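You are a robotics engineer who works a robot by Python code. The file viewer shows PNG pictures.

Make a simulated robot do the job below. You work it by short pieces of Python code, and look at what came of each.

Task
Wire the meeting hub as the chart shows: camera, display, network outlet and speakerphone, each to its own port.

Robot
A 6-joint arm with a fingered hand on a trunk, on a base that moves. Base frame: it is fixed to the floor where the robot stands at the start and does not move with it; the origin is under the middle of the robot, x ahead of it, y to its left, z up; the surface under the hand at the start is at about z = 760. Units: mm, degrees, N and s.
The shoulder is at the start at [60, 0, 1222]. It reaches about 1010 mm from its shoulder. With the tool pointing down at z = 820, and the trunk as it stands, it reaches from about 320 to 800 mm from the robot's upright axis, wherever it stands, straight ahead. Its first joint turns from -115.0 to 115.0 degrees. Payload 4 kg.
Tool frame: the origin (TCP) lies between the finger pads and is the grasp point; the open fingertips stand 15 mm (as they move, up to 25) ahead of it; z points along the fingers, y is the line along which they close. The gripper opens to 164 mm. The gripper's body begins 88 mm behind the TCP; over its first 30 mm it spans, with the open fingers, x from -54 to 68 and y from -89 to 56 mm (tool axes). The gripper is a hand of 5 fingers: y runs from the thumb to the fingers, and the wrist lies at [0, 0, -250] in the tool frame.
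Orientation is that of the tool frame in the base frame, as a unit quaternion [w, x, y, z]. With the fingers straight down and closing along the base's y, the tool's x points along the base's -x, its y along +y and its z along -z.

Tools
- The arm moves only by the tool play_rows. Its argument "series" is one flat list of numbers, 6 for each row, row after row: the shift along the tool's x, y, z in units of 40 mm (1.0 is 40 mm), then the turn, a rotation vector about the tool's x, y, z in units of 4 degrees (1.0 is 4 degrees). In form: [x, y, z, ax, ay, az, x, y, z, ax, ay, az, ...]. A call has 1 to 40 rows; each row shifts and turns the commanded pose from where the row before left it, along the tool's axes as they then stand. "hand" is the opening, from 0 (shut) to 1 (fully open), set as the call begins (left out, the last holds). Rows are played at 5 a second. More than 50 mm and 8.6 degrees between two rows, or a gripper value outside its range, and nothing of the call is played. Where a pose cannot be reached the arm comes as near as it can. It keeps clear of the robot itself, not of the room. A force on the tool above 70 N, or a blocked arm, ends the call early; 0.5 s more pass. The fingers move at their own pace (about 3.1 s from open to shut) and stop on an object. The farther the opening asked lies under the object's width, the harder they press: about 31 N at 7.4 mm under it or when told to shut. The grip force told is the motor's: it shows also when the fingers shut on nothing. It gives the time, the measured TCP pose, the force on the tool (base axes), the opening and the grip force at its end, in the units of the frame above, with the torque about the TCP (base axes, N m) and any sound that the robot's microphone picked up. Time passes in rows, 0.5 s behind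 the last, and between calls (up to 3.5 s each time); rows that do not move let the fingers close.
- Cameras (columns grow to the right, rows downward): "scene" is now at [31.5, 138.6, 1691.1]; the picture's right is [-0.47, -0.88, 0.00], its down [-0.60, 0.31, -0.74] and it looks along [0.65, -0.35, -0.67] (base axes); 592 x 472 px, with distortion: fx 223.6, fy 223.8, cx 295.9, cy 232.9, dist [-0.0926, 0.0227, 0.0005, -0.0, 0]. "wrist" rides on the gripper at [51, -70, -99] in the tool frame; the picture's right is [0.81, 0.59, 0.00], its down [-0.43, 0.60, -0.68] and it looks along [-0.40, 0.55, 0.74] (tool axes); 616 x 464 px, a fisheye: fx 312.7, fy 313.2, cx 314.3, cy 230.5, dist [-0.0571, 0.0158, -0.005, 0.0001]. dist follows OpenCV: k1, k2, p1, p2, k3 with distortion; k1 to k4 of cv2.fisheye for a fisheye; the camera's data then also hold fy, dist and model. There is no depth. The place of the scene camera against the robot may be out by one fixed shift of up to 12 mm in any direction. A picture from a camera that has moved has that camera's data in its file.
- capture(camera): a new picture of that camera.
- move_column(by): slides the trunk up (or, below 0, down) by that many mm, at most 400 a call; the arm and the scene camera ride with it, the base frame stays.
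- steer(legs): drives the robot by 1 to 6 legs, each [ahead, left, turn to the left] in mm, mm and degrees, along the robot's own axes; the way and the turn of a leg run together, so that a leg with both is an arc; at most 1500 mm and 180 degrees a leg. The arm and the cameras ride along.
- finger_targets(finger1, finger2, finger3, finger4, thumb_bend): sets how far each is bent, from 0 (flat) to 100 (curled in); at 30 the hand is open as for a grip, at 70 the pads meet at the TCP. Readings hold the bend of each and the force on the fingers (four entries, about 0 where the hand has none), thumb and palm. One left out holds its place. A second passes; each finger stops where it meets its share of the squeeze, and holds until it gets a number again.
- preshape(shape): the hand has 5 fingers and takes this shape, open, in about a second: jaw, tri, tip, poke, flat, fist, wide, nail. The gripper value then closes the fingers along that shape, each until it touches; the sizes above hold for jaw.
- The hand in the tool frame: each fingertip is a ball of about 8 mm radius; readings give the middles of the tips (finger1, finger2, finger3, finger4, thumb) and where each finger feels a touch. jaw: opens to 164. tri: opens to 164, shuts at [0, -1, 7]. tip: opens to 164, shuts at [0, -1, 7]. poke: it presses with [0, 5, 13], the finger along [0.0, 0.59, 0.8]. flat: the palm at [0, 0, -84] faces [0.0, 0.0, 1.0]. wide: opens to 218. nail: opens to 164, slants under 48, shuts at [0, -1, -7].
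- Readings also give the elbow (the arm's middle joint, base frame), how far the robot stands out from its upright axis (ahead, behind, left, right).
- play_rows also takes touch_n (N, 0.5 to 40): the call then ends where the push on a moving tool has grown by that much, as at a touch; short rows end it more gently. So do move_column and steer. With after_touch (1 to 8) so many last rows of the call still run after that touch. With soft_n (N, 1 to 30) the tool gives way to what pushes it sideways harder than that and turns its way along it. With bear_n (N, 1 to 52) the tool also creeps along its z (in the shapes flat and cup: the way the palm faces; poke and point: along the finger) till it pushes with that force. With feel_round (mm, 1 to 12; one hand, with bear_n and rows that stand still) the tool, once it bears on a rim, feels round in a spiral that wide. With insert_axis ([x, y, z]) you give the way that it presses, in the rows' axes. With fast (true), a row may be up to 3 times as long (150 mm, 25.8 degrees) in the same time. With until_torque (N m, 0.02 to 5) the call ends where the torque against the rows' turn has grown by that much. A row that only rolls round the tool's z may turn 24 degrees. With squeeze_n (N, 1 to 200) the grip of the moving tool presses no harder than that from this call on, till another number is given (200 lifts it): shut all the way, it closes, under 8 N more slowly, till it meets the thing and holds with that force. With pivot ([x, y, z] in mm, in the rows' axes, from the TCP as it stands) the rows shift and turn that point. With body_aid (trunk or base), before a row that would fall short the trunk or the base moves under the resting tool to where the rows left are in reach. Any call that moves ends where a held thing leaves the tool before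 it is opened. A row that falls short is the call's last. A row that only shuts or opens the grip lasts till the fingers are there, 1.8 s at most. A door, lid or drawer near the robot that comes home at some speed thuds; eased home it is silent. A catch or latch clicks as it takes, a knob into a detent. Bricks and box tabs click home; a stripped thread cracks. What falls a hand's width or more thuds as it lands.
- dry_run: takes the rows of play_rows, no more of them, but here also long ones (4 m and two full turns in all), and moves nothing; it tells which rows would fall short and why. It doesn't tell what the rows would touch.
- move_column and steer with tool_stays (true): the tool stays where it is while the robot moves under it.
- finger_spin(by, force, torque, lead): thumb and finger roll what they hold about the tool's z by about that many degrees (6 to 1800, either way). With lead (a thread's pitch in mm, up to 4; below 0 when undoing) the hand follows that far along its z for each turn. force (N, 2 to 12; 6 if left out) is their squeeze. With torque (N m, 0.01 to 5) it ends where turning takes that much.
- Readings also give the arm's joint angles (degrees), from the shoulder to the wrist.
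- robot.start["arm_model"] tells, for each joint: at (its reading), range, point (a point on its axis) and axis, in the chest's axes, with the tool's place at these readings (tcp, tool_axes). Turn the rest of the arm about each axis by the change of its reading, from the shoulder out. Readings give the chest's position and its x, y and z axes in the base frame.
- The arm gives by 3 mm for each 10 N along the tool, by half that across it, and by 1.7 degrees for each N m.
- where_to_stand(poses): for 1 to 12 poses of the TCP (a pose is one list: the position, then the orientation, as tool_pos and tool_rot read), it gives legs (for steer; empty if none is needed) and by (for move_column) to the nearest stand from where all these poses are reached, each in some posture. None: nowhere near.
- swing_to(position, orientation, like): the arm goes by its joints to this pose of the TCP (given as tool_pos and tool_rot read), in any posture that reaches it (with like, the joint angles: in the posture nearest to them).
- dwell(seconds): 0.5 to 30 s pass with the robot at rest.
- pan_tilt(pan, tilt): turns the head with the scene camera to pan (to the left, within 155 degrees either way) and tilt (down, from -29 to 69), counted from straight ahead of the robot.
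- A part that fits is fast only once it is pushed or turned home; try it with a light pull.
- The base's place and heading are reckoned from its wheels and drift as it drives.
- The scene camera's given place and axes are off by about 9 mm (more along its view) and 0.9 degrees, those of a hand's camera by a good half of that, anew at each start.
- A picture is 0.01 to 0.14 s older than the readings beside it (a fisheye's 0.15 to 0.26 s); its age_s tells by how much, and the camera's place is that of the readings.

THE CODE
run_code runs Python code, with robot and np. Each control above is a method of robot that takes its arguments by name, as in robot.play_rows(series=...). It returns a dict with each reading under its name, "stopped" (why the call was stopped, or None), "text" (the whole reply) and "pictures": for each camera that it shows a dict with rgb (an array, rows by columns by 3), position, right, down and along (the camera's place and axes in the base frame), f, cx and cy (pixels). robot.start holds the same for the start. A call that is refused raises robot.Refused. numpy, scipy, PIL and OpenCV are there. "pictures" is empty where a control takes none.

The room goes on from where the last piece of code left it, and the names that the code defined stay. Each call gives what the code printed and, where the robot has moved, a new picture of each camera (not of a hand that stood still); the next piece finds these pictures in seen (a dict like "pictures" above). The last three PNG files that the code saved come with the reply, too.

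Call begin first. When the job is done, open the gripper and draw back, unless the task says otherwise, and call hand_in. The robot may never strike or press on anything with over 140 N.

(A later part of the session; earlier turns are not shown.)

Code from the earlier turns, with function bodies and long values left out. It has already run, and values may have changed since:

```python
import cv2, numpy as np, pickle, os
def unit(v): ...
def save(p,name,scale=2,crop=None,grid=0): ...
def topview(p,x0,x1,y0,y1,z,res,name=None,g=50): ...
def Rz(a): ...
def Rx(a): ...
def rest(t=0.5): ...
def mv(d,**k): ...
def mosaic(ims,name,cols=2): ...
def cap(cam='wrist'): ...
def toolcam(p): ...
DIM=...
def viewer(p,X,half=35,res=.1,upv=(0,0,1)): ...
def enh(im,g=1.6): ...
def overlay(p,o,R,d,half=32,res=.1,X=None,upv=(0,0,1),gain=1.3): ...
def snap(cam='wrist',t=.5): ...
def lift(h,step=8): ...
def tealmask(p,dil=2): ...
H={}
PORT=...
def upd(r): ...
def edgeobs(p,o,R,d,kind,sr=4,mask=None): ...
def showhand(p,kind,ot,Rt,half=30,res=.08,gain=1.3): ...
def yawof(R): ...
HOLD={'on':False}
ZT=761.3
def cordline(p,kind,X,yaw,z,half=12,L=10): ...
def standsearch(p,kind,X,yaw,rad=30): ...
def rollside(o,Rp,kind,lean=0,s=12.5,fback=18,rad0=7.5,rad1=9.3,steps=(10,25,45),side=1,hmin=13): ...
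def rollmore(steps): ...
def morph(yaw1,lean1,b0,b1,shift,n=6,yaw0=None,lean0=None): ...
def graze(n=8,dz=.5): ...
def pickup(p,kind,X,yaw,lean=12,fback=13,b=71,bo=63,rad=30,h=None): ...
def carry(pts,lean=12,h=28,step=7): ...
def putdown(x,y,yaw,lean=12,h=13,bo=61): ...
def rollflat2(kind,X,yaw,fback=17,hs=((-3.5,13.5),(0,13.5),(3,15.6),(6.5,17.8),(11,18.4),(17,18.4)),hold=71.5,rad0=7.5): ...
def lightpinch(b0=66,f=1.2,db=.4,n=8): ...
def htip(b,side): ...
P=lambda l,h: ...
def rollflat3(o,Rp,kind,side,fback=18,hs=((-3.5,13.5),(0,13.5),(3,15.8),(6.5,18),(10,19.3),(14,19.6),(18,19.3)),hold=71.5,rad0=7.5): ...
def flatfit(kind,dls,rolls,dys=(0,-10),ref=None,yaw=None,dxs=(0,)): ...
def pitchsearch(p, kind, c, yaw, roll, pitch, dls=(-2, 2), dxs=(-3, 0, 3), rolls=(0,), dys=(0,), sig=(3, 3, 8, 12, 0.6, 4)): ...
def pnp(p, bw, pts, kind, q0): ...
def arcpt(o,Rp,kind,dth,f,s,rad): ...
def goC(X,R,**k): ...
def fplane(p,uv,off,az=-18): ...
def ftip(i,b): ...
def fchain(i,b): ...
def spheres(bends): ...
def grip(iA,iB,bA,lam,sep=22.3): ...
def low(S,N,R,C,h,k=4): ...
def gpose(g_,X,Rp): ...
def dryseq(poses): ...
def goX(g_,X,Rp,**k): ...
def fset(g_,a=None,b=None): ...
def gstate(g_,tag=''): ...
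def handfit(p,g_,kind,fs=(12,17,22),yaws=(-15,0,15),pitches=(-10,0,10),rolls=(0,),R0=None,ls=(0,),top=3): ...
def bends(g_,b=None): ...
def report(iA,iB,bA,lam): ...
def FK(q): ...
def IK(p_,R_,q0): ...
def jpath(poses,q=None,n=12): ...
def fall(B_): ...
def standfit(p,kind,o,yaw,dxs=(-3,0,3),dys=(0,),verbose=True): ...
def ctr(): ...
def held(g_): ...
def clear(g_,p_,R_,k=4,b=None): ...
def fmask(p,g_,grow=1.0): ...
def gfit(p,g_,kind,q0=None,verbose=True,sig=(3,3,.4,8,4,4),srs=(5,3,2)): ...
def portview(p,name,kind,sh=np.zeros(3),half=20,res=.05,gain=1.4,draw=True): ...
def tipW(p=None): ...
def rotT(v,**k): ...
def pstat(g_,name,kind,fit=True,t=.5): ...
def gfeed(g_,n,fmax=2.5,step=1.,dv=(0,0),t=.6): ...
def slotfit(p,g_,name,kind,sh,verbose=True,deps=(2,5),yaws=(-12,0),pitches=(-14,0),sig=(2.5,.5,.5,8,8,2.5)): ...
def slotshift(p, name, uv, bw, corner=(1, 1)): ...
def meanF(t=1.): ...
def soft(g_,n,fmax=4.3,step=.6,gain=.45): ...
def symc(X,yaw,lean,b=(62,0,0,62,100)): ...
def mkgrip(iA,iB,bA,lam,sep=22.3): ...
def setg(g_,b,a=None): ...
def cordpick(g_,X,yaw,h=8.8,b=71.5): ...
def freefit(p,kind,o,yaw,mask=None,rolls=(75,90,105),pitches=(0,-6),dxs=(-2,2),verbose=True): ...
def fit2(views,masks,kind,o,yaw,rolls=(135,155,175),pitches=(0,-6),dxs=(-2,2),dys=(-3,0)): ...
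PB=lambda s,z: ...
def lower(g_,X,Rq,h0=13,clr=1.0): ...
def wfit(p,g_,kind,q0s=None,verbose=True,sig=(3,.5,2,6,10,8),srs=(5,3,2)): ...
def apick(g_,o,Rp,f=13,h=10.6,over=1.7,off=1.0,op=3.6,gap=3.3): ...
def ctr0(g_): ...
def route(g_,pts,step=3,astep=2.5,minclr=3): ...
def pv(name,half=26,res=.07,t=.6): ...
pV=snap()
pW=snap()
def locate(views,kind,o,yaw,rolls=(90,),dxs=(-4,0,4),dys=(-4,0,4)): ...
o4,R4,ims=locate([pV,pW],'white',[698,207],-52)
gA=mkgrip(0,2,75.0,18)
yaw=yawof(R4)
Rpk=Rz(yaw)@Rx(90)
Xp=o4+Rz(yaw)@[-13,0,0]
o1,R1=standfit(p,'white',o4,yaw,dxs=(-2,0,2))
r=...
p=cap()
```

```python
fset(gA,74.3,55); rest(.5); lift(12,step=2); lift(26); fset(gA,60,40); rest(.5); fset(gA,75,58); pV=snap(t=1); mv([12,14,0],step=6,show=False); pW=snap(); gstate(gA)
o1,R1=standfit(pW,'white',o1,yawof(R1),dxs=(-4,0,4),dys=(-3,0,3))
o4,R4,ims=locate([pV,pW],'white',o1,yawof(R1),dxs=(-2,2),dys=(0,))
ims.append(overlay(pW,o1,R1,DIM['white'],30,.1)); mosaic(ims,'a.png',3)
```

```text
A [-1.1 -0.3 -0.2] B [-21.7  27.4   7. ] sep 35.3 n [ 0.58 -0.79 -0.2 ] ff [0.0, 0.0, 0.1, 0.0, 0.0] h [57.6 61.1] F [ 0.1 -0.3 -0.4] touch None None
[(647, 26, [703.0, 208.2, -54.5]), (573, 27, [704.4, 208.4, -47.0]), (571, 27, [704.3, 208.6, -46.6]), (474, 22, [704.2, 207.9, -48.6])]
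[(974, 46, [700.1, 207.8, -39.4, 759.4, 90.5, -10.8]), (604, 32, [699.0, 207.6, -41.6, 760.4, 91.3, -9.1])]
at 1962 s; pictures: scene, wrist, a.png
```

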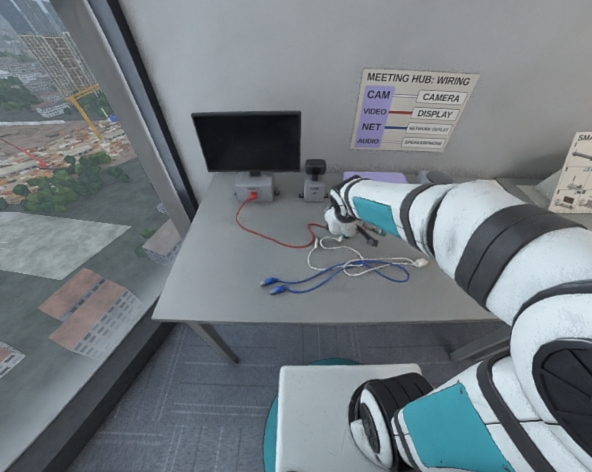

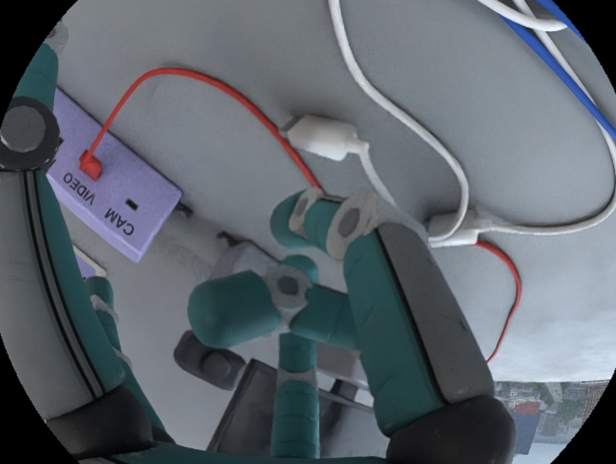

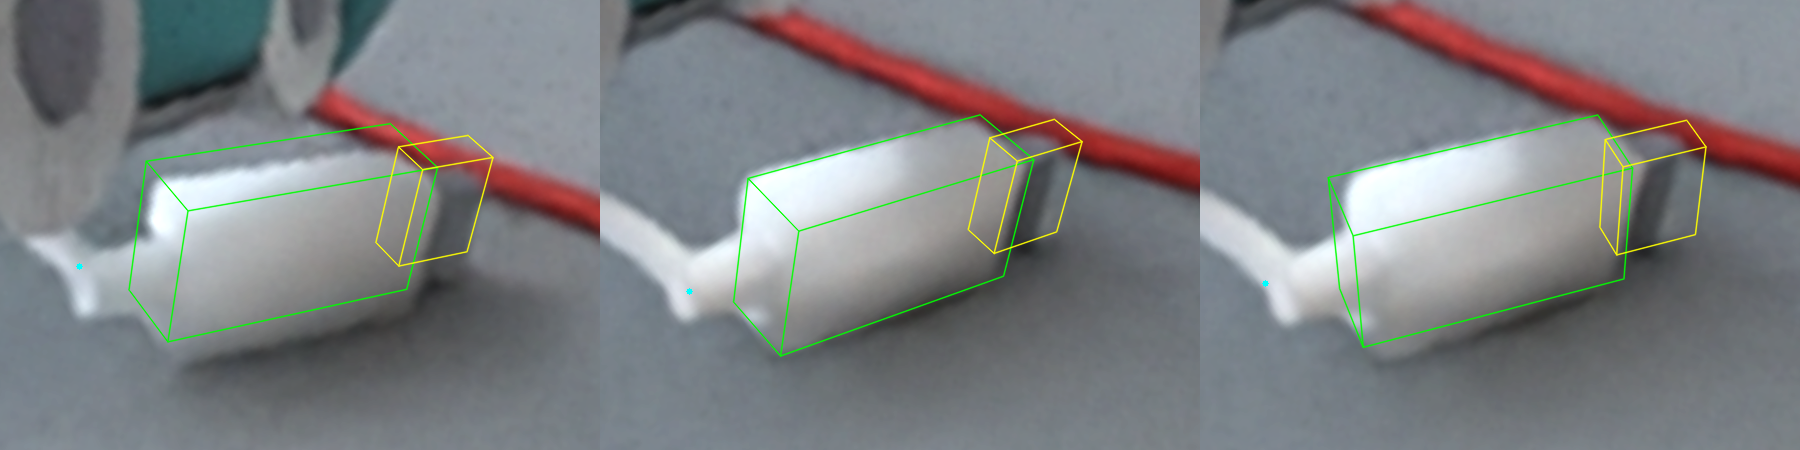

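```python
def overview(g_,X,yaw,ro=55,h=75,lat=55):
    s=g_['side']; goX(g_,np.array([X[0],X[1],ZT+h])+Rz(yaw)@[10,lat*s,0],Rz(yaw)@Rx(ro*s),step=10,astep=5); return snap(t=.7)
pV=overview(gA,[690,215],-40); print(pV['position'])
topview(pV,640,750,160,280,ZT+8,.2,'b.png')
o4,R4=freefit(pV,'white',[701,208],-35,rolls=(90,),pitches=(0,-8),dxs=(-3,0,3))
mosaic([overlay(v,o4,R4,DIM['white'],30,.1) for v in (pV,pW)],'a.png',2)
```

```text
[667.04 221.03 947.39]
[(1598, 55, [702.0, 208.7, -40.8, 761.1, 90.6, -6.6]), (1598, 55, [702.0, 208.7, -40.8, 761.1, 90.5, -6.5]), (1469, 50, [702.6, 208.3, -41.5, 761.3, 89.6, -1.9])]
at 1965 s; pictures: scene, wrist, b.png, a.png
```

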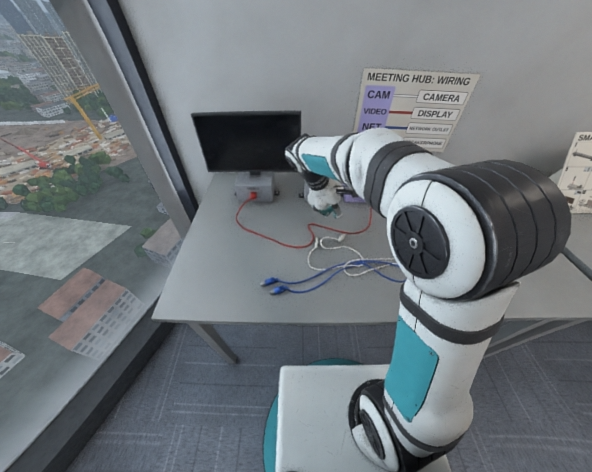

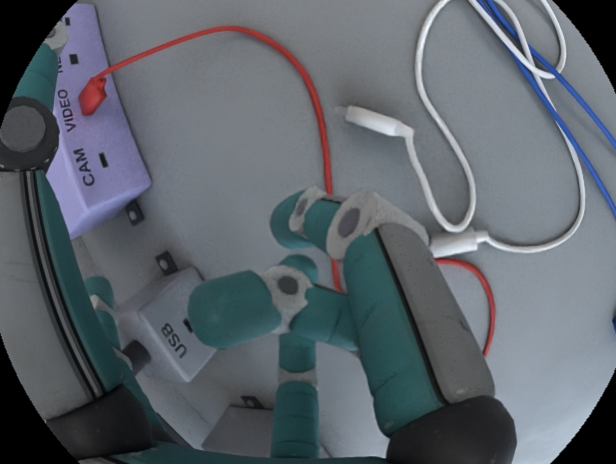

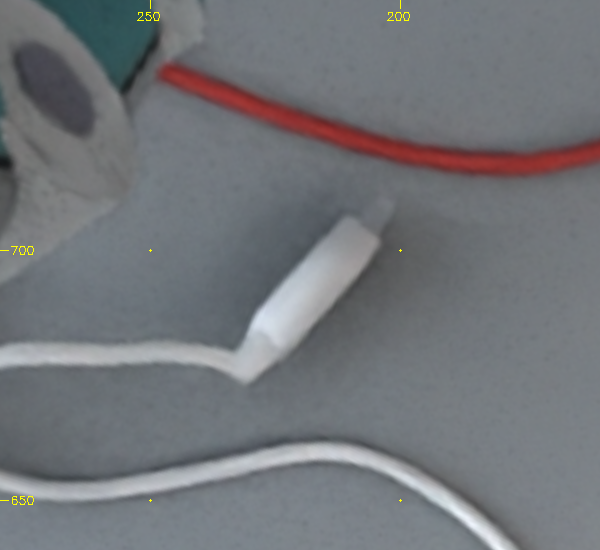

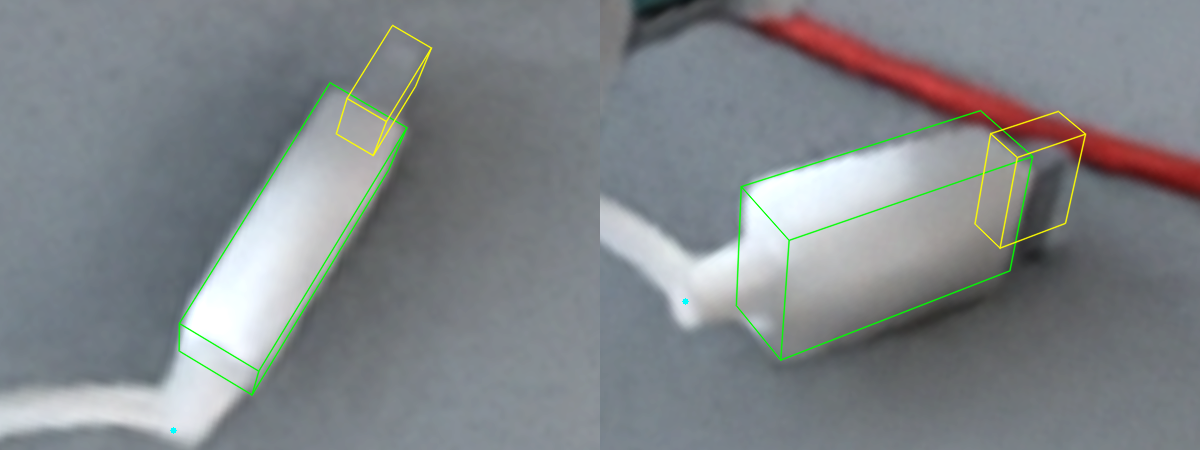

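```python
gA=mkgrip(0,2,75.0,18); apick(gA,o4,R4,f=15,over=2.0,h=10.3)
b=gA['b']; a=gA['bA']
for k in range(3):
    b+=1; r=fset(gA,None,b); gstate(gA,round(b,1)); r=rest(1.2); gstate(gA,'   '); gA['b']=b
    if not held(gA) or r['finger forces'][0]>10: break
p=cap(); mosaic([enh(viewer(p,ctr(),30,.1)[0],1.2)],'a.png',1)
```

```text
err [ 0.  -0.1  0.3]
down A [-1.1 -0.3 -0.2] B [-17.1  23.2   6.8] sep 29.3 n [ 0.55 -0.8  -0.24] ff [0.1, 0.1, 0.0, 0.0, 0.0] h [11.3 12.9] F [ 0.2  0.  -0.3] touch None None
side A [-1.1 -0.3 -0.2] B [-17.1  23.2   6.8] sep 29.3 n [ 0.55 -0.8  -0.24] ff [0.1, 0.0, 0.0, 0.0, 0.0] h [10.4 12. ] F [-0.1  0.1 -0.3] touch None None
near A [-1.1 -0.3 -0.2] B [-15.7  21.6   7.5] sep 27.4 n [ 0.53 -0.8  -0.28] ff [0.0, 0.1, 0.0, 0.0, 0.1] h [10.4 10.7] F [-0.3 -0.1 -0.6] touch None None
shut A [ 1.3 -1.9  1.1] B [-10.9  14.8   7.3] sep 21.6 n [ 0.57 -0.77 -0.29] ff [6.6, 0.1, 6.4, 0.1, 0.1] h [8.3 8.7] F [0.1 0.4 0.5] touch [-1.0, 3.6, 4.5] [-7.1, 10.1, 5.2]
    A [-0.2 -0.7  0.7] B [-12.3  14.9   7. ] sep 20.7 n [ 0.58 -0.75 -0.3 ] ff [7.0, 0.0, 7.0, 0.0, 0.0] h [9.3 9.6] F [-0.2 -0.1  0.3] touch [-2.9, 3.7, 3.8] [-8.0, 10.9, 5.5]
    A [-0.2 -0.7  0.7] B [-12.3  14.9   7. ] sep 20.7 n [ 0.58 -0.75 -0.3 ] ff [7.1, 0.1, 6.9, 0.1, 0.1] h [9.3 9.6] F [-0.1 -0.2  0.4] touch [-3.2, 4.1, 4.3] [-8.6, 9.8, 4.7]
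lift A [-0.2 -0.7  0.7] B [-12.3  14.9   7. ] sep 20.7 n [ 0.58 -0.75 -0.3 ] ff [6.8, 0.0, 6.9, 0.0, 0.0] h [14.6 14.9] F [-0.   0.  -0.1] touch [-3.5, 4.4, 4.3] [-7.4, 10.9, 7.3]
lift A [-0.2 -0.7  0.7] B [-12.3  14.9   7. ] sep 20.7 n [ 0.58 -0.75 -0.3 ] ff [6.9, 0.0, 6.7, 0.0, 0.0] h [18.  18.3] F [-0.3  0.  -0.2] touch [-2.5, 4.0, 3.8] [-7.9, 11.7, 5.9]
66.6 A [ 1.4 -1.7  0.9] B [-10.   14.3   7.7] sep 20.8 n [ 0.55 -0.77 -0.33] ff [6.8, 0.0, 6.9, 0.1, 0.0] h [17.  16.6] F [-0.   0.2  0. ] touch [0.5, 2.9, 6.8] [-5.7, 10.4, 6.3]
    A [ 2.6 -1.   1.1] B [-10.   14.3   7.7] sep 20.9 n [ 0.6  -0.73 -0.32] ff [6.9, 0.0, 6.9, 0.0, 0.0] h [16.3 16.6] F [-0.1  0.  -0.1] touch [-0.3, 4.3, 7.3] [-5.3, 10.0, 6.8]
67.6 A [-0.3 -0.9  1.1] B [-10.7  15.4   8.5] sep 20.7 n [ 0.5  -0.79 -0.36] ff [8.6, 0.0, 8.6, 0.0, 0.1] h [17.7 16.2] F [ 0.1  0.2 -0.1] touch [-2.4, 2.6, 6.5] [-7.7, 9.9, 6.7]
    A [-0.3 -0.9  1.1] B [-10.7  15.4   8.5] sep 20.7 n [ 0.5  -0.79 -0.36] ff [8.5, 0.0, 8.5, 0.0, 0.0] h [17.7 16.2] F [-0.1 -0.  -0.3] touch [-2.6, 3.3, 6.4] [-7.7, 10.6, 7.3]
68.6 A [0.6 3.4 0.4] B [-13.   15.2  11.8] sep 21.3 n [ 0.64 -0.55 -0.53] ff [6.8, 0.0, 6.6, 0.1, 0.1] h [17.9 14.4] F [-0.   0.1 -0.3] touch [-1.1, 8.0, 6.8] [-9.5, 13.3, 8.8]
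    A [-1.2  4.6 -1.4] B [-14.8  15.5  12.3] sep 22.2 n [ 0.61 -0.49 -0.62] ff [7.1, 0.1, 7.0, 0.0, 0.0] h [20.3 14.8] F [ 0.1 -0.   0. ] touch [-2.9, 10.1, 6.3] [-10.7, 13.9, 9.0]
at 1988 s; pictures: scene, wrist, a.png
```

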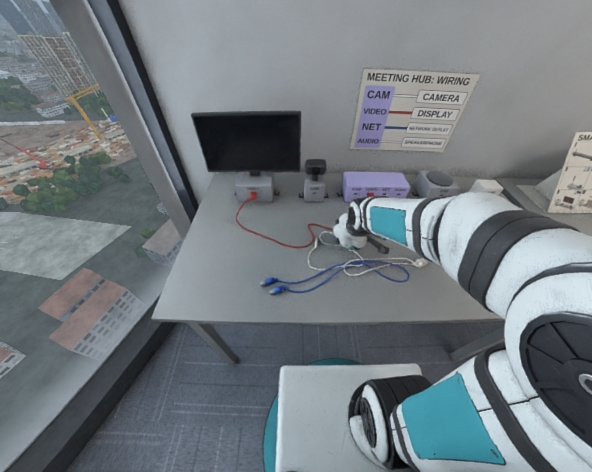

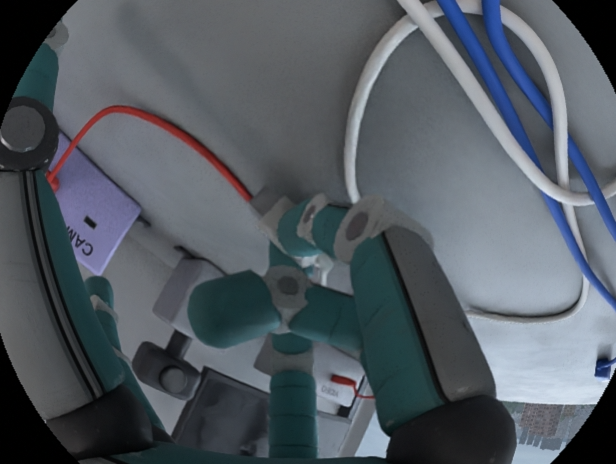

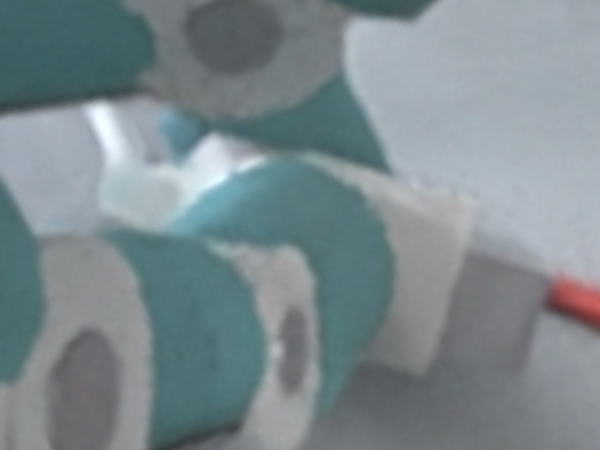

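```python
def regrip(g_,p,kind,fs=(15,19),ls=(-3,1),yaws=(0,15,30),top=3):
    t=np.array(p['read']['fingertips']); n=unit(t[g_['iA']]-t[g_['iB']]); a=unit(g_['a']-n*(g_['a']@n)); g2=dict(g_); g2['M']=np.c_[a,np.cross(n,a),n]; g2['C']=(t[g_['iA']]+t[g_['iB']])/2
    mk=fmask(p,g2); tc=toolcam(p); out=[]
    for f in fs:
        for l in ls:
            for y in yaws:
                q=gfit(p,g2,kind,[f,l,0,y*-g_['side'],0,0],verbose=False,sig=(3,3,.4,8,6,6),srs=(7,4,2)); ob=edgeobs(tc,H['o'],H['R'],DIM[kind],kind,1.,mk); out.append((sum(min(w[5],30) for w in ob),len(ob),q,H['o'].copy(),H['R'].copy()))
    out.sort(key=lambda a:-a[0])
    for sc,k,q,o,R_ in out[:top]: print(round(sc),k,q.round(1),'A',((t[g_['iA']]-o)@R_).round(1),'B',((t[g_['iB']]-o)@R_).round(1))
    g2['q']=out[0][2]; H.update(o=out[0][3],R=out[0][4]); return g2
rest(1); gstate(gA); p=cap(); g2=regrip(gA,p,'white'); print(H['R'].round(2))
mosaic([showhand(p,'white',H['o'],H['R'],26,.07)],'a.png',1)
```

```text
A [-1.2  4.6 -1.4] B [-14.8  15.5  12.3] sep 22.2 n [ 0.61 -0.49 -0.62] ff [7.1, 0.1, 7.0, 0.0, 0.0] h [20.3 14.8] F [-0.   0.  -0.1] touch [-3.3, 10.3, 6.4] [-10.7, 13.9, 9.4]
467 24 [ 16.2  -1.9  -0.  -19.5  -7.   12.5] A [-14.9   4.3  10.7] B [-17.6  -0.5 -10.7]
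466 24 [ 16.3  -1.8   0.  -19.8  -6.8  11.7] A [-14.9   4.1  10.7] B [-17.6  -0.4 -10.8]
456 20 [ 16.3  -1.6  -0.1 -18.7  -4.8  14.4] A [-15.4   4.3  10.8] B [-17.2  -1.2 -10.6]
[[-0.19 -0.59  0.79]
 [-0.92 -0.17 -0.35]
 [ 0.34 -0.79 -0.51]]
at 1989 s; pictures: scene, wrist, a.png
```

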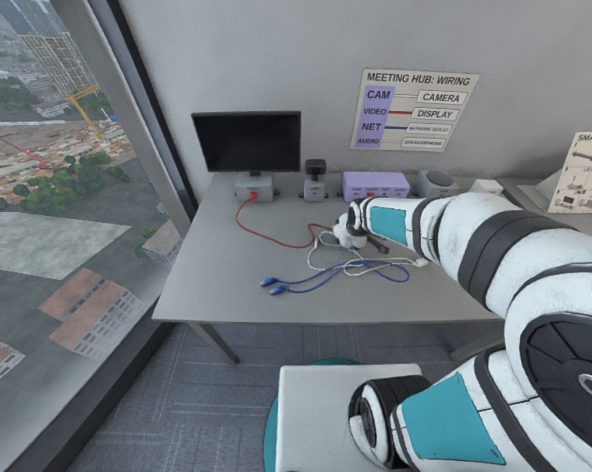

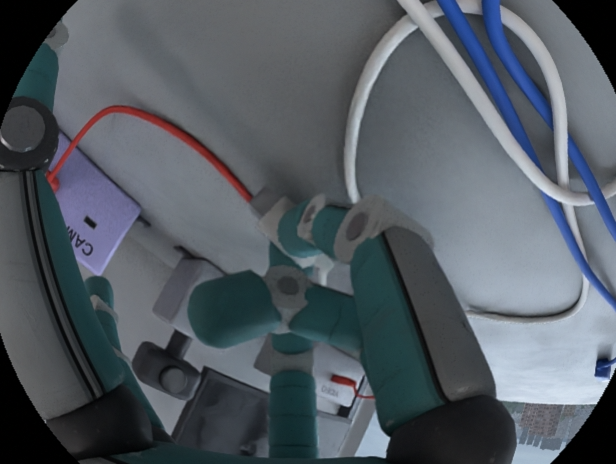

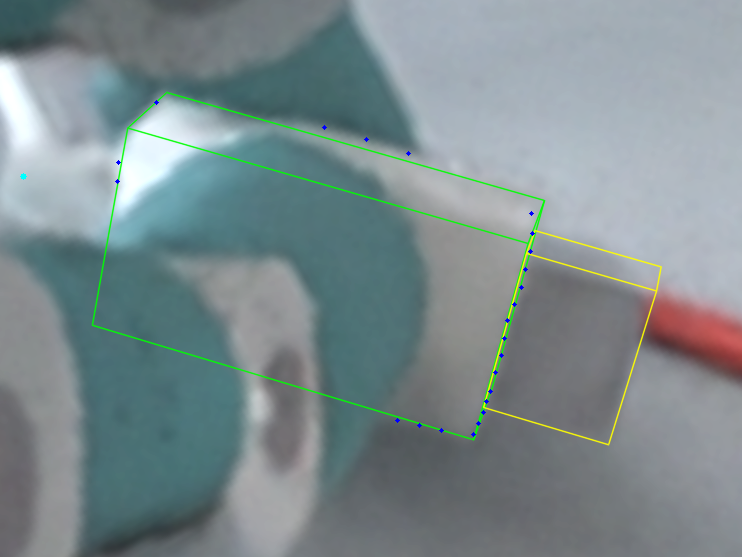

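```python
r=mv([0,0,-6],step=1,touch_n=1.5,show=False); rest(.5); gstate(gA)
fset(gA,73,58); rest(.8); lift(12,step=2); lift(26); fset(gA,60,40); rest(.5); fset(gA,75,58)
pV=overview(gA,[692,218],-45)
topview(pV,640,750,160,280,ZT+8,.2,'b.png')
o4,R4=standsearch(pV,'white',[692,218,ZT+8],-55,rad=28)
o4,R4=freefit(pV,'white',o4,yawof(R4),rolls=(75,90,105),pitches=(0,),dxs=(-2,2))
mosaic([overlay(pV,o4,R4,DIM['white'],30,.1)],'a.png',1)
```

```text
A [-1.4  5.  -2. ] B [-14.8  15.5  12.3] sep 22.2 n [ 0.6  -0.47 -0.64] ff [7.4, 0.0, 7.2, 0.0, 0.1] h [14.2  8.1] F [0.  0.2 0.4] touch [-2.7, 10.0, 6.0] [-11.1, 13.5, 7.5]
white front [701.6 203.3] yaw -56.2 table 761.5 n 50
[(2220, 47, [702.4, 202.3, -55.9]), (2165, 47, [702.5, 202.2, -56.0]), (1905, 44, [701.8, 203.0, -56.3]), (1490, 36, [700.0, 205.7, -56.0])]
[(1701, 58, [701.5, 203.3, -55.5, 761.3, 90.1, -5.5]), (1701, 58, [701.4, 203.3, -55.5, 761.3, 90.1, -5.5]), (1532, 61, [703.0, 202.3, -55.9, 761.2, 98.9, 3.2])]
at 2001 s; pictures: scene, wrist, b.png, a.png
```

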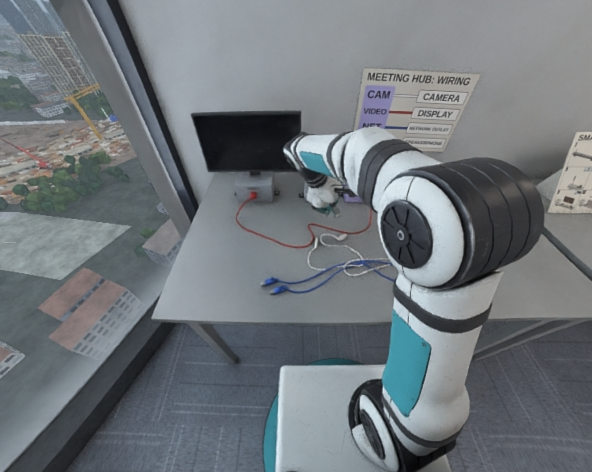

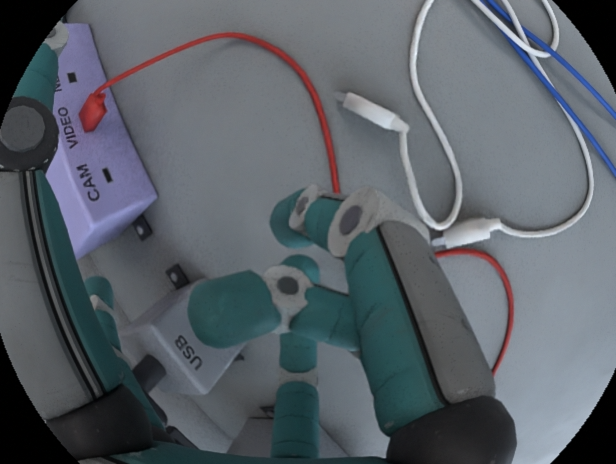

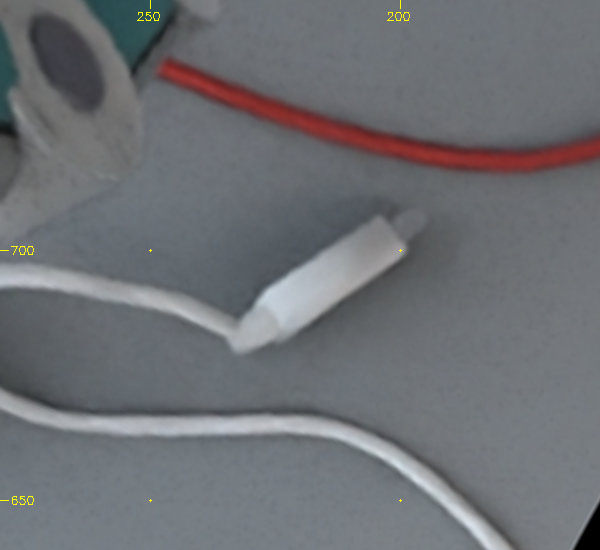

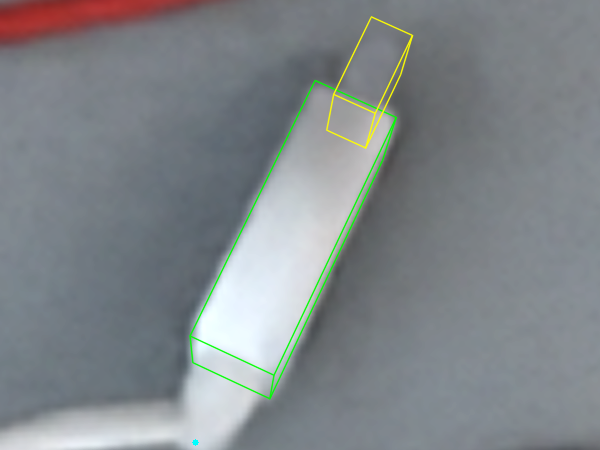

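```python
gA=mkgrip(0,2,75.7,20); apick(gA,o4,R4,f=16,over=1.8,h=10.4)
HOLD['on']=True
if held(gA):
    okk=route(gA,[([700,212,ZT+55],-50,90),([740,190,ZT+90],-20,65),([800,150,ZT+140],-10,45),([850,135,ZT+175],-5,42),([875,128,ZT+195],-5,42)])
    save(cap('scene'),'c.png',4,crop=(200,130,480,330))
```

```text
err [-1.8  1.6  1.4]
down A [-1.2 -0.5 -1.8] B [-18.7  24.7   6.8] sep 31.9 n [ 0.55 -0.79 -0.27] ff [0.0, 0.1, 0.0, 0.0, 0.0] h [11.4 14.4] F [-0.4  0.1  1.4] touch None None
side A [-2.   0.1 -0.4] B [-18.7  24.7   6.8] sep 30.6 n [ 0.55 -0.8  -0.24] ff [0.0, 0.0, 0.0, 0.1, 0.0] h [10.4 14.1] F [-0.9  0.3  2. ] touch None None
up A [-1.1  0.2 -0.7] B [-18.7  24.7   6.8] sep 31.1 n [ 0.57 -0.79 -0.24] ff [0.0, 0.0, 0.1, 0.1, 0.0] h [10.8 14.7] F [-0.4 -0.1  0.8] touch None None
near A [-1.1  0.2 -0.7] B [-15.3  21.6   6.9] sep 26.8 n [ 0.53 -0.8  -0.28] ff [0.0, 0.0, 0.0, 0.0, 0.0] h [10.8 12.7] F [0.1 0.3 0.9] touch None None
shut A [ 0.4 -0.9  0. ] B [-11.2  15.2   7.8] sep 21.3 n [ 0.54 -0.76 -0.37] ff [6.4, 0.0, 7.4, 0.0, 0.0] h [11.5 11.7] F [-0.1  0.3  2.5] touch [-1.8, 3.9, 6.3] [-7.6, 11.8, 5.8]
    A [ 0.4 -0.5  0.8] B [-11.2  15.2   7.8] sep 20.7 n [ 0.56 -0.76 -0.34] ff [6.4, 0.0, 7.5, 0.0, 0.0] h [10.8 11.7] F [0.9 0.5 4.1] touch [-2.3, 4.6, 5.9] [-7.4, 12.2, 5.6]
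    A [ 0.4 -0.5  0.8] B [-11.2  15.2   7.8] sep 20.7 n [ 0.56 -0.76 -0.34] ff [6.5, 0.0, 7.5, 0.0, 0.0] h [10.8 11.7] F [0.6 0.4 3.8] touch [-2.0, 3.7, 5.7] [-7.3, 12.4, 6.3]
lift A [ 1.8 -1.   2.3] B [-8.5 15.8  6.9] sep 20.2 n [ 0.51 -0.83 -0.23] ff [5.8, 0.0, 5.8, 0.0, 0.0] h [11.1 13.2] F [ 0.2  0.2 -0.2] touch [-0.8, 4.1, 3.5] [-6.2, 11.7, 5.8]
lift A [ 1.8 -1.   2.3] B [-8.5 15.8  6.9] sep 20.2 n [ 0.51 -0.83 -0.23] ff [5.8, 0.1, 5.9, 0.0, 0.1] h [14.2 16.3] F [-0.1  0.1  0.1] touch [-1.1, 4.3, 4.3] [-6.1, 12.5, 6.2]
[700. 212. 816.] -50 90 (46.7, 'desk', 'f1.2') ff 5.9 5.8 F [-0.2 -0.2 -0.4] J [ -6.  -8.   0. 132. -19.  25. -58.]
[740. 190. 851.] -20 65 (74.4, 'hub', 'f4.tip') ff 5.9 5.8 F [ 0.2  0.3 -0.4] J [  -4.    1.    0.  114.  -16.   45. -101.]
[800. 150. 901.] -10 45 (65.7, 'camhead', 'f4.tip') ff 5.8 5.8 F [-0.1  0.1 -0. ] J [  -6.   10.    0.   96.  -31.   58. -110.]
[850. 135. 936.] -5 42 (51.0, 'wall', 'f4.tip') ff 5.7 5.9 F [ 0.3  0.3 -0.2] J [  -4.   16.    0.   84.  -30.   60. -119.]
[875. 128. 956.] -5 42 (26.0, 'wall', 'f4.tip') ff 5.7 5.9 F [-0.6  0.1 -0.6] J [  -3.   20.    0.   76.  -29.   63. -123.]
at 2044 s; pictures: scene, wrist, c.png
```

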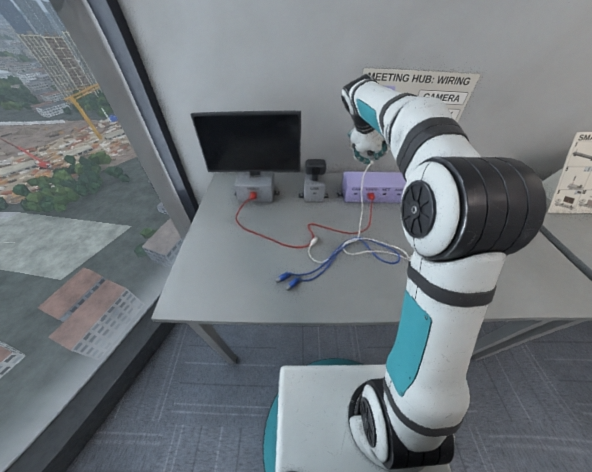

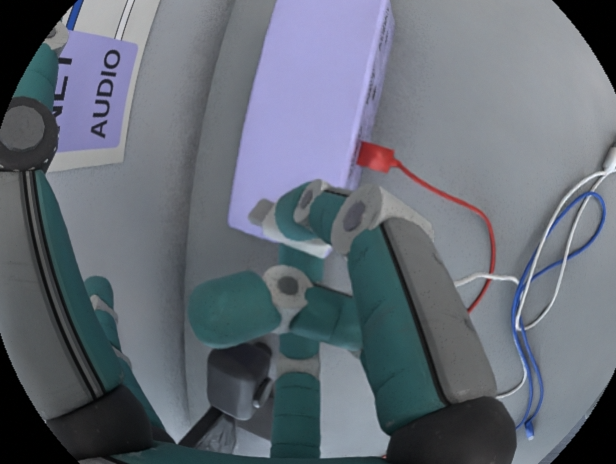

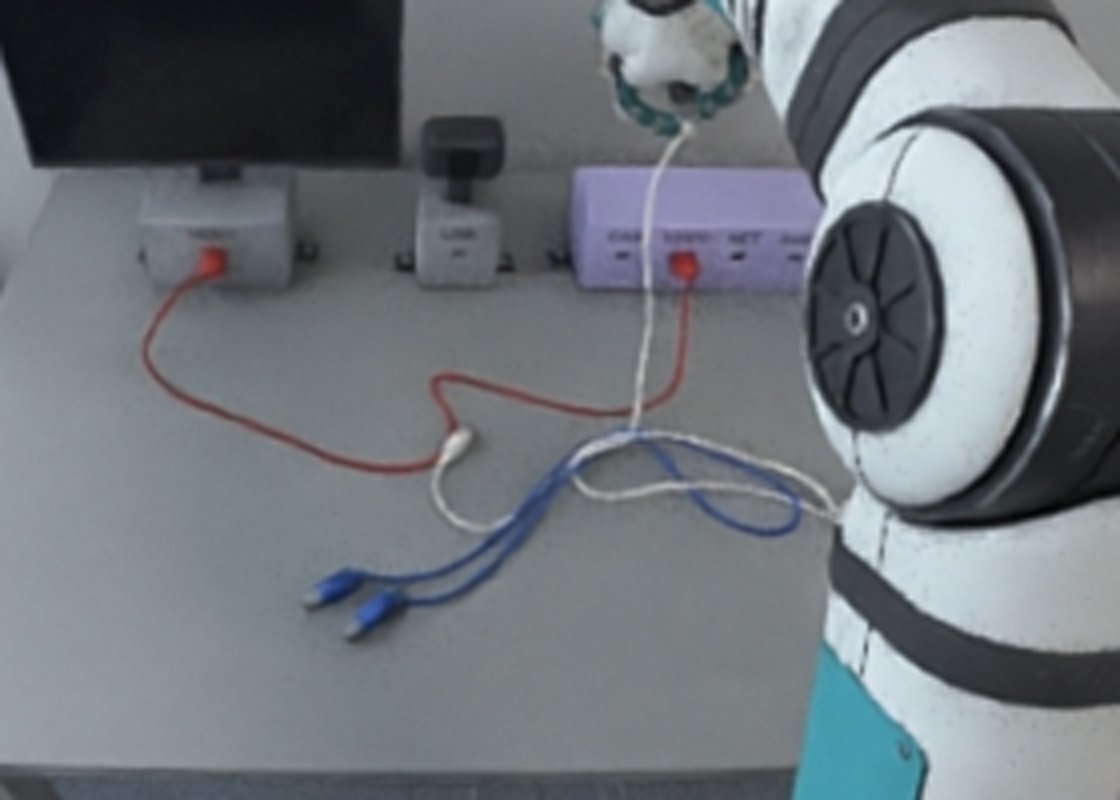

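```python
okk=route(gA,[([825,135,ZT+140],-5,42),([810,142,ZT+95],-3,20),([815,146,ZT+65],0,0),([835,144,ZT+54],0,-4)])
if okk:
    p=snap(); gstate(gA); gfit(p,gA,'white',[16,-2,0,0,2,10]); gfit(p,gA,'white')
    mv(PORT['CAM']+[-8,0,3]-tipW(),step=2,touch_n=2,show=False); p,sh,e=pstat(gA,'CAM','white',t=.8)
    mosaic([portview(p,'CAM','white',sh,half=24,res=.06,draw=False),portview(p,'CAM','white',sh,half=24,res=.06)],'a.png',2)
```

```text
[825. 135. 901.] -5 42 (68.7, 'camhead', 'f4.2') ff 5.6 5.8 F [-0.2  0.1 -0.3] J [  -4.   13.    0.   94.  -32.   55. -115.]
[810. 142. 856.] -3 20 (33.1, 'hub', 'f4.tip') ff 5.7 5.8 F [ 0.5 -0.  -0.3] J [-13.  17.   0. 102. -59.  61. -97.]
[815. 146. 826.] 0 0 (21.3, 'cambase', 'f4.1') ff 5.7 5.8 F [-0.2 -0.2  0.1] J [-18.  26.   0. 104. -78.  70. -87.]
[835. 144. 815.] 0 -4 (15.7, 'cambase', 'f4.1') ff 5.7 5.9 F [-0.2 -0.   0.1] J [-18.  31.   0. 101. -82.  73. -86.]
 A [ 1.8 -1.   2.3] B [-9.  16.1  7. ] sep 20.8 n [ 0.52 -0.82 -0.23] ff [5.6, 0.1, 5.9, 0.0, 0.0] h [67.1 46.4] F [ 0.4 -0.3 -0. ] touch [-0.5, 3.3, 2.6] [-6.3, 11.0, 6.0]
q [14.9 -3.   0.1 -1.8 -2.5  7.4] n 29 world ypr [-1.4 -2.7  3.7]
q [14.8 -3.   0.1 -1.6 -3.2  7.1] n 28 world ypr [-1.2 -3.3  3.4]
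 A [ 1.8 -1.   2.3] B [-9.  16.1  7. ] sep 20.8 n [ 0.52 -0.82 -0.23] ff [5.6, 0.1, 5.8, 0.1, 0.0] h [56.9 36.2] F [-0.3  0.   0.2] touch [-1.5, 3.9, 2.7] [-6.9, 10.8, 6.1]
q [14.9 -3.1  0.  -1.  -2.2  7.2] n 26 world ypr [-0.8 -2.2  3.6]
sh [ 0.2 -0.5 -0.3] tip-port [-9.1  1.1  4. ] clear [(6.2, 'desk', 'f3.1'), (7.7, 'cambase', 'f4.0')]
at 2064 s; pictures: scene, wrist, a.png
```

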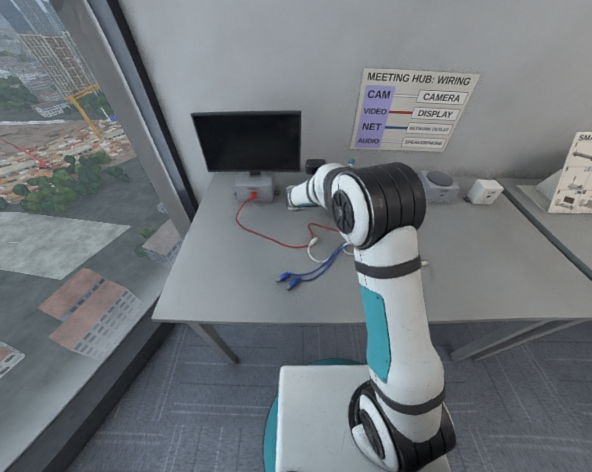

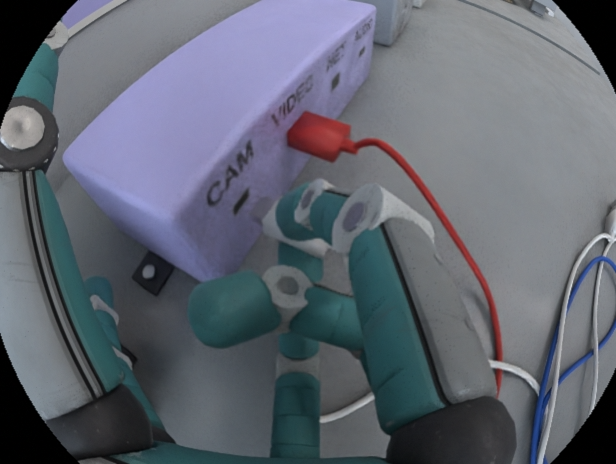

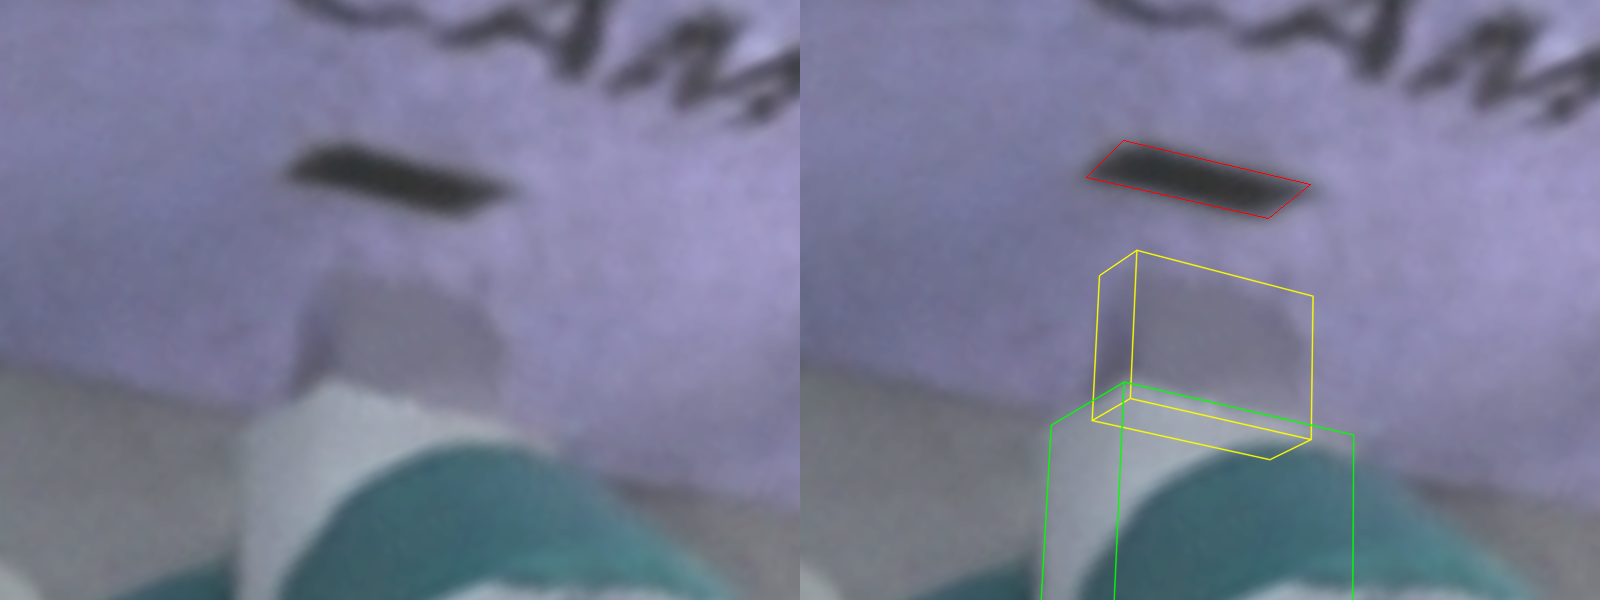

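```python
rotT([-6,2.5,.8]); p,sh,e=pstat(gA,'CAM','white',t=.8)
mv(np.array([-3.5,0,.3])+sh-e,step=1,show=False); p,sh2,e=pstat(gA,'CAM','white',t=.8)
mosaic([portview(p,'CAM','white',sh2,draw=False),portview(p,'CAM','white',sh2)],'a.png',2)
```

```text
A [ 1.8 -1.   2.3] B [-9.  16.1  7. ] sep 20.8 n [ 0.52 -0.82 -0.23] ff [5.7, 0.1, 5.8, 0.1, 0.0] h [58.1 37.5] F [ 0.2 -0.1 -0.1] touch [-0.6, 4.1, 3.5] [-5.4, 11.2, 6.3]
q [14.8 -3.   0.1 -0.7 -3.   7.5] n 27 world ypr [ 0.1 -0.6 -2.4]
sh [-0.1 -0.  -0.5] tip-port [-9.5  1.1  5. ] clear [(3.1, 'desk', 'f3.1'), (7.5, 'cambase', 'f4.0')]
 A [ 1.8 -1.   2.3] B [-9.  16.1  7. ] sep 20.8 n [ 0.52 -0.82 -0.23] ff [5.6, 0.0, 5.8, 0.1, 0.0] h [52.5 31.9] F [0.  0.3 0.1] touch [-0.9, 3.9, 3.1] [-6.0, 11.1, 6.3]
q [14.7 -3.   0.  -0.8 -5.2  5.7] n 21 world ypr [ 0.5 -2.6 -4.3]
sh [-0.6 -0.5  0. ] tip-port [-5.3  0.4  0.2] clear [(-2.5, 'desk', 'f3.1'), (8.4, 'cambase', 'f4.0')]
at 2069 s; pictures: scene, wrist, a.png
```

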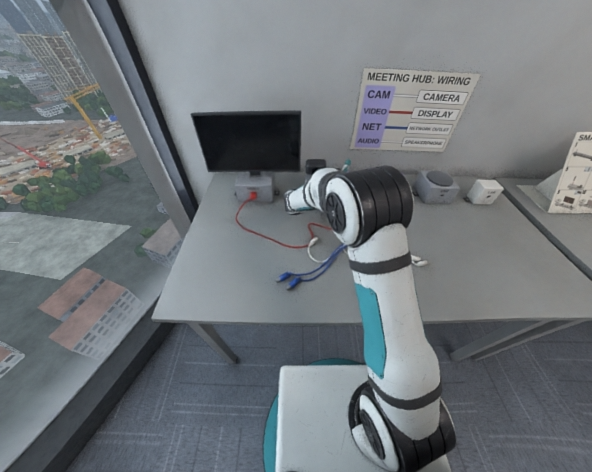

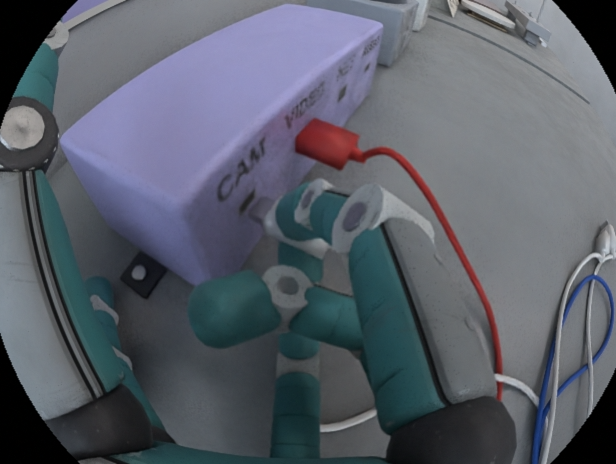

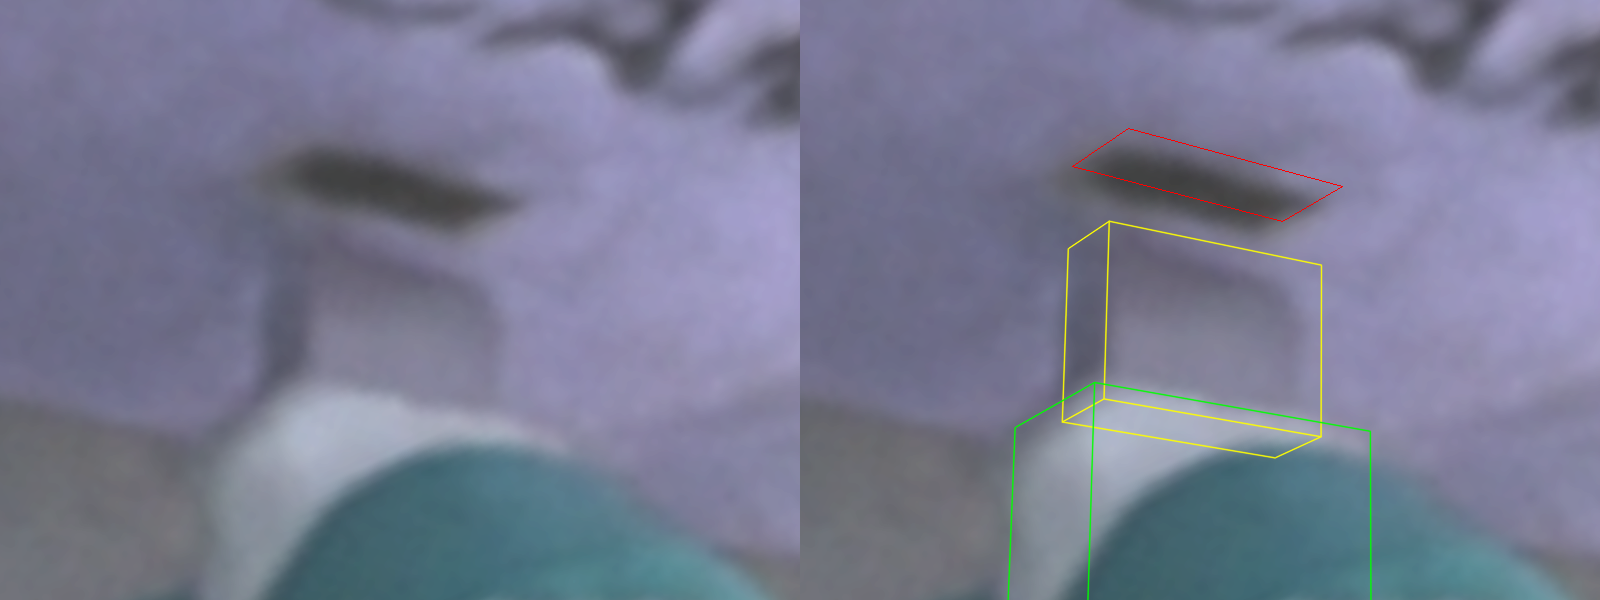

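```python
mv([.8,0,1.2],step=1,show=False); rest(.5)
gfeed(gA,9,fmax=2.4,step=.9)
p,im=pv('CAM'); gstate(gA); mosaic([im],'a.png',1)
```

```text
0.9 F [0.1 0.  0.3] ff 5.7 5.7 c [-0.6 -3.3  2.3]
 1.8 F [-0.6  0.3  0. ] ff 5.5 5.8 c [-0.6 -3.3  2.3]
 2.7 F [-0.7  0.5  0.2] ff 6.2 5.9 c [-1.2 -3.5  2.4]
 3.6 F [-0.8 -0.   0.2] ff 6.2 5.8 c [-1.2 -3.4  2.2]
 4.5 F [-1.8  0.2  0.6] ff 6.5 6.1 c [-1.3 -3.4  2.4]
 5.4 F [-1.9  0.6  0.1] ff 6.6 6.2 c [-1.3 -3.4  2.4]
 6.3 F [-3.2  0.1  0.3] ff 6.9 6.5 c [-1.5 -3.5  2.6]
 A [2.6 0.  2.1] B [-8.1 15.8  6.8] sep 19.7 n [ 0.54 -0.8  -0.24] ff [6.8, 0.1, 6.5, 0.0, 0.0] h [52.5 32.9] F [-3.   0.6 -0.2] touch [0.4, 3.6, 3.1] [-4.5, 12.2, 6.2]
at 2078 s; pictures: scene, wrist, a.png
```

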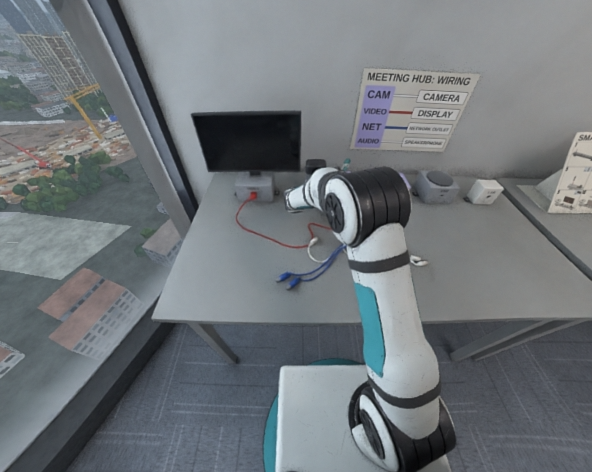

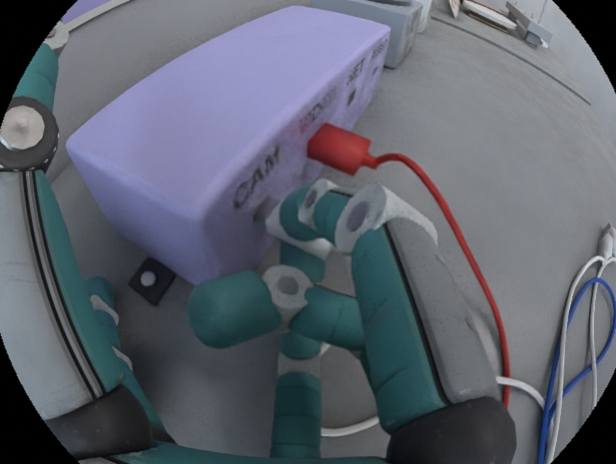

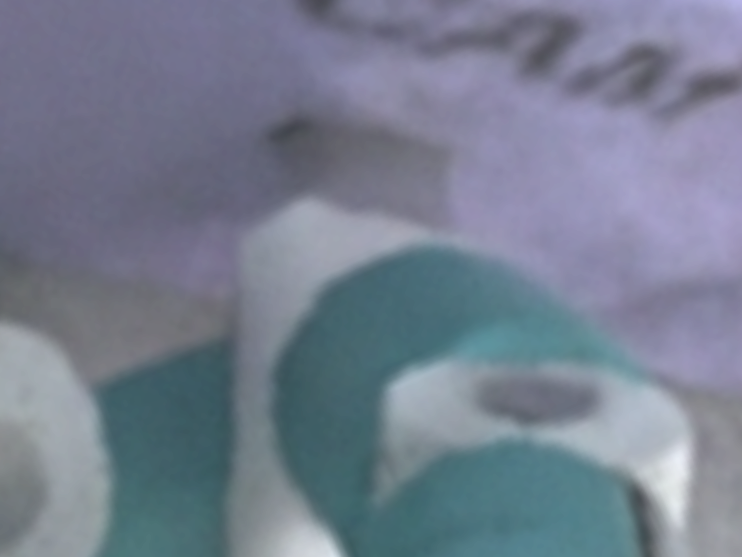

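```python
ims=[im]
soft(gA,5,fmax=4.2,step=.6,gain=.5); p,im=pv('CAM'); ims.append(im); gstate(gA)
mosaic(ims,'d.png',2)
```

```text
0 F [-2.8  0.6  0.3] ff 6.9 6.6 c [-1.5 -3.5  2.6] pos [-23.    3.6  -0.6]
1 F [-2.9  0.9  0.4] ff 6.8 6.5 c [-1.5 -3.5  2.6] pos [-23.    3.6  -0.6]
2 F [-4.   0.8 -0.1] ff 7.2 6.8 c [-2.3 -4.1  2.5] pos [-21.6   2.4   0.5]
3 F [-4.8  1.1  0.8] ff 7.7 7.0 c [-2.3 -4.1  2.5] pos [-21.6   3.6   0.3]
 A [4.2 1.2 2.4] B [-8.1 15.8  6.8] sep 19.6 n [ 0.63 -0.75 -0.22] ff [7.6, 0.0, 6.9, 0.0, 0.0] h [53.4 33.9] F [-4.3  1.   0.8] touch [1.6, 4.6, 4.0] [-4.0, 13.4, 6.7]
at 2083 s; pictures: scene, wrist, d.png
```

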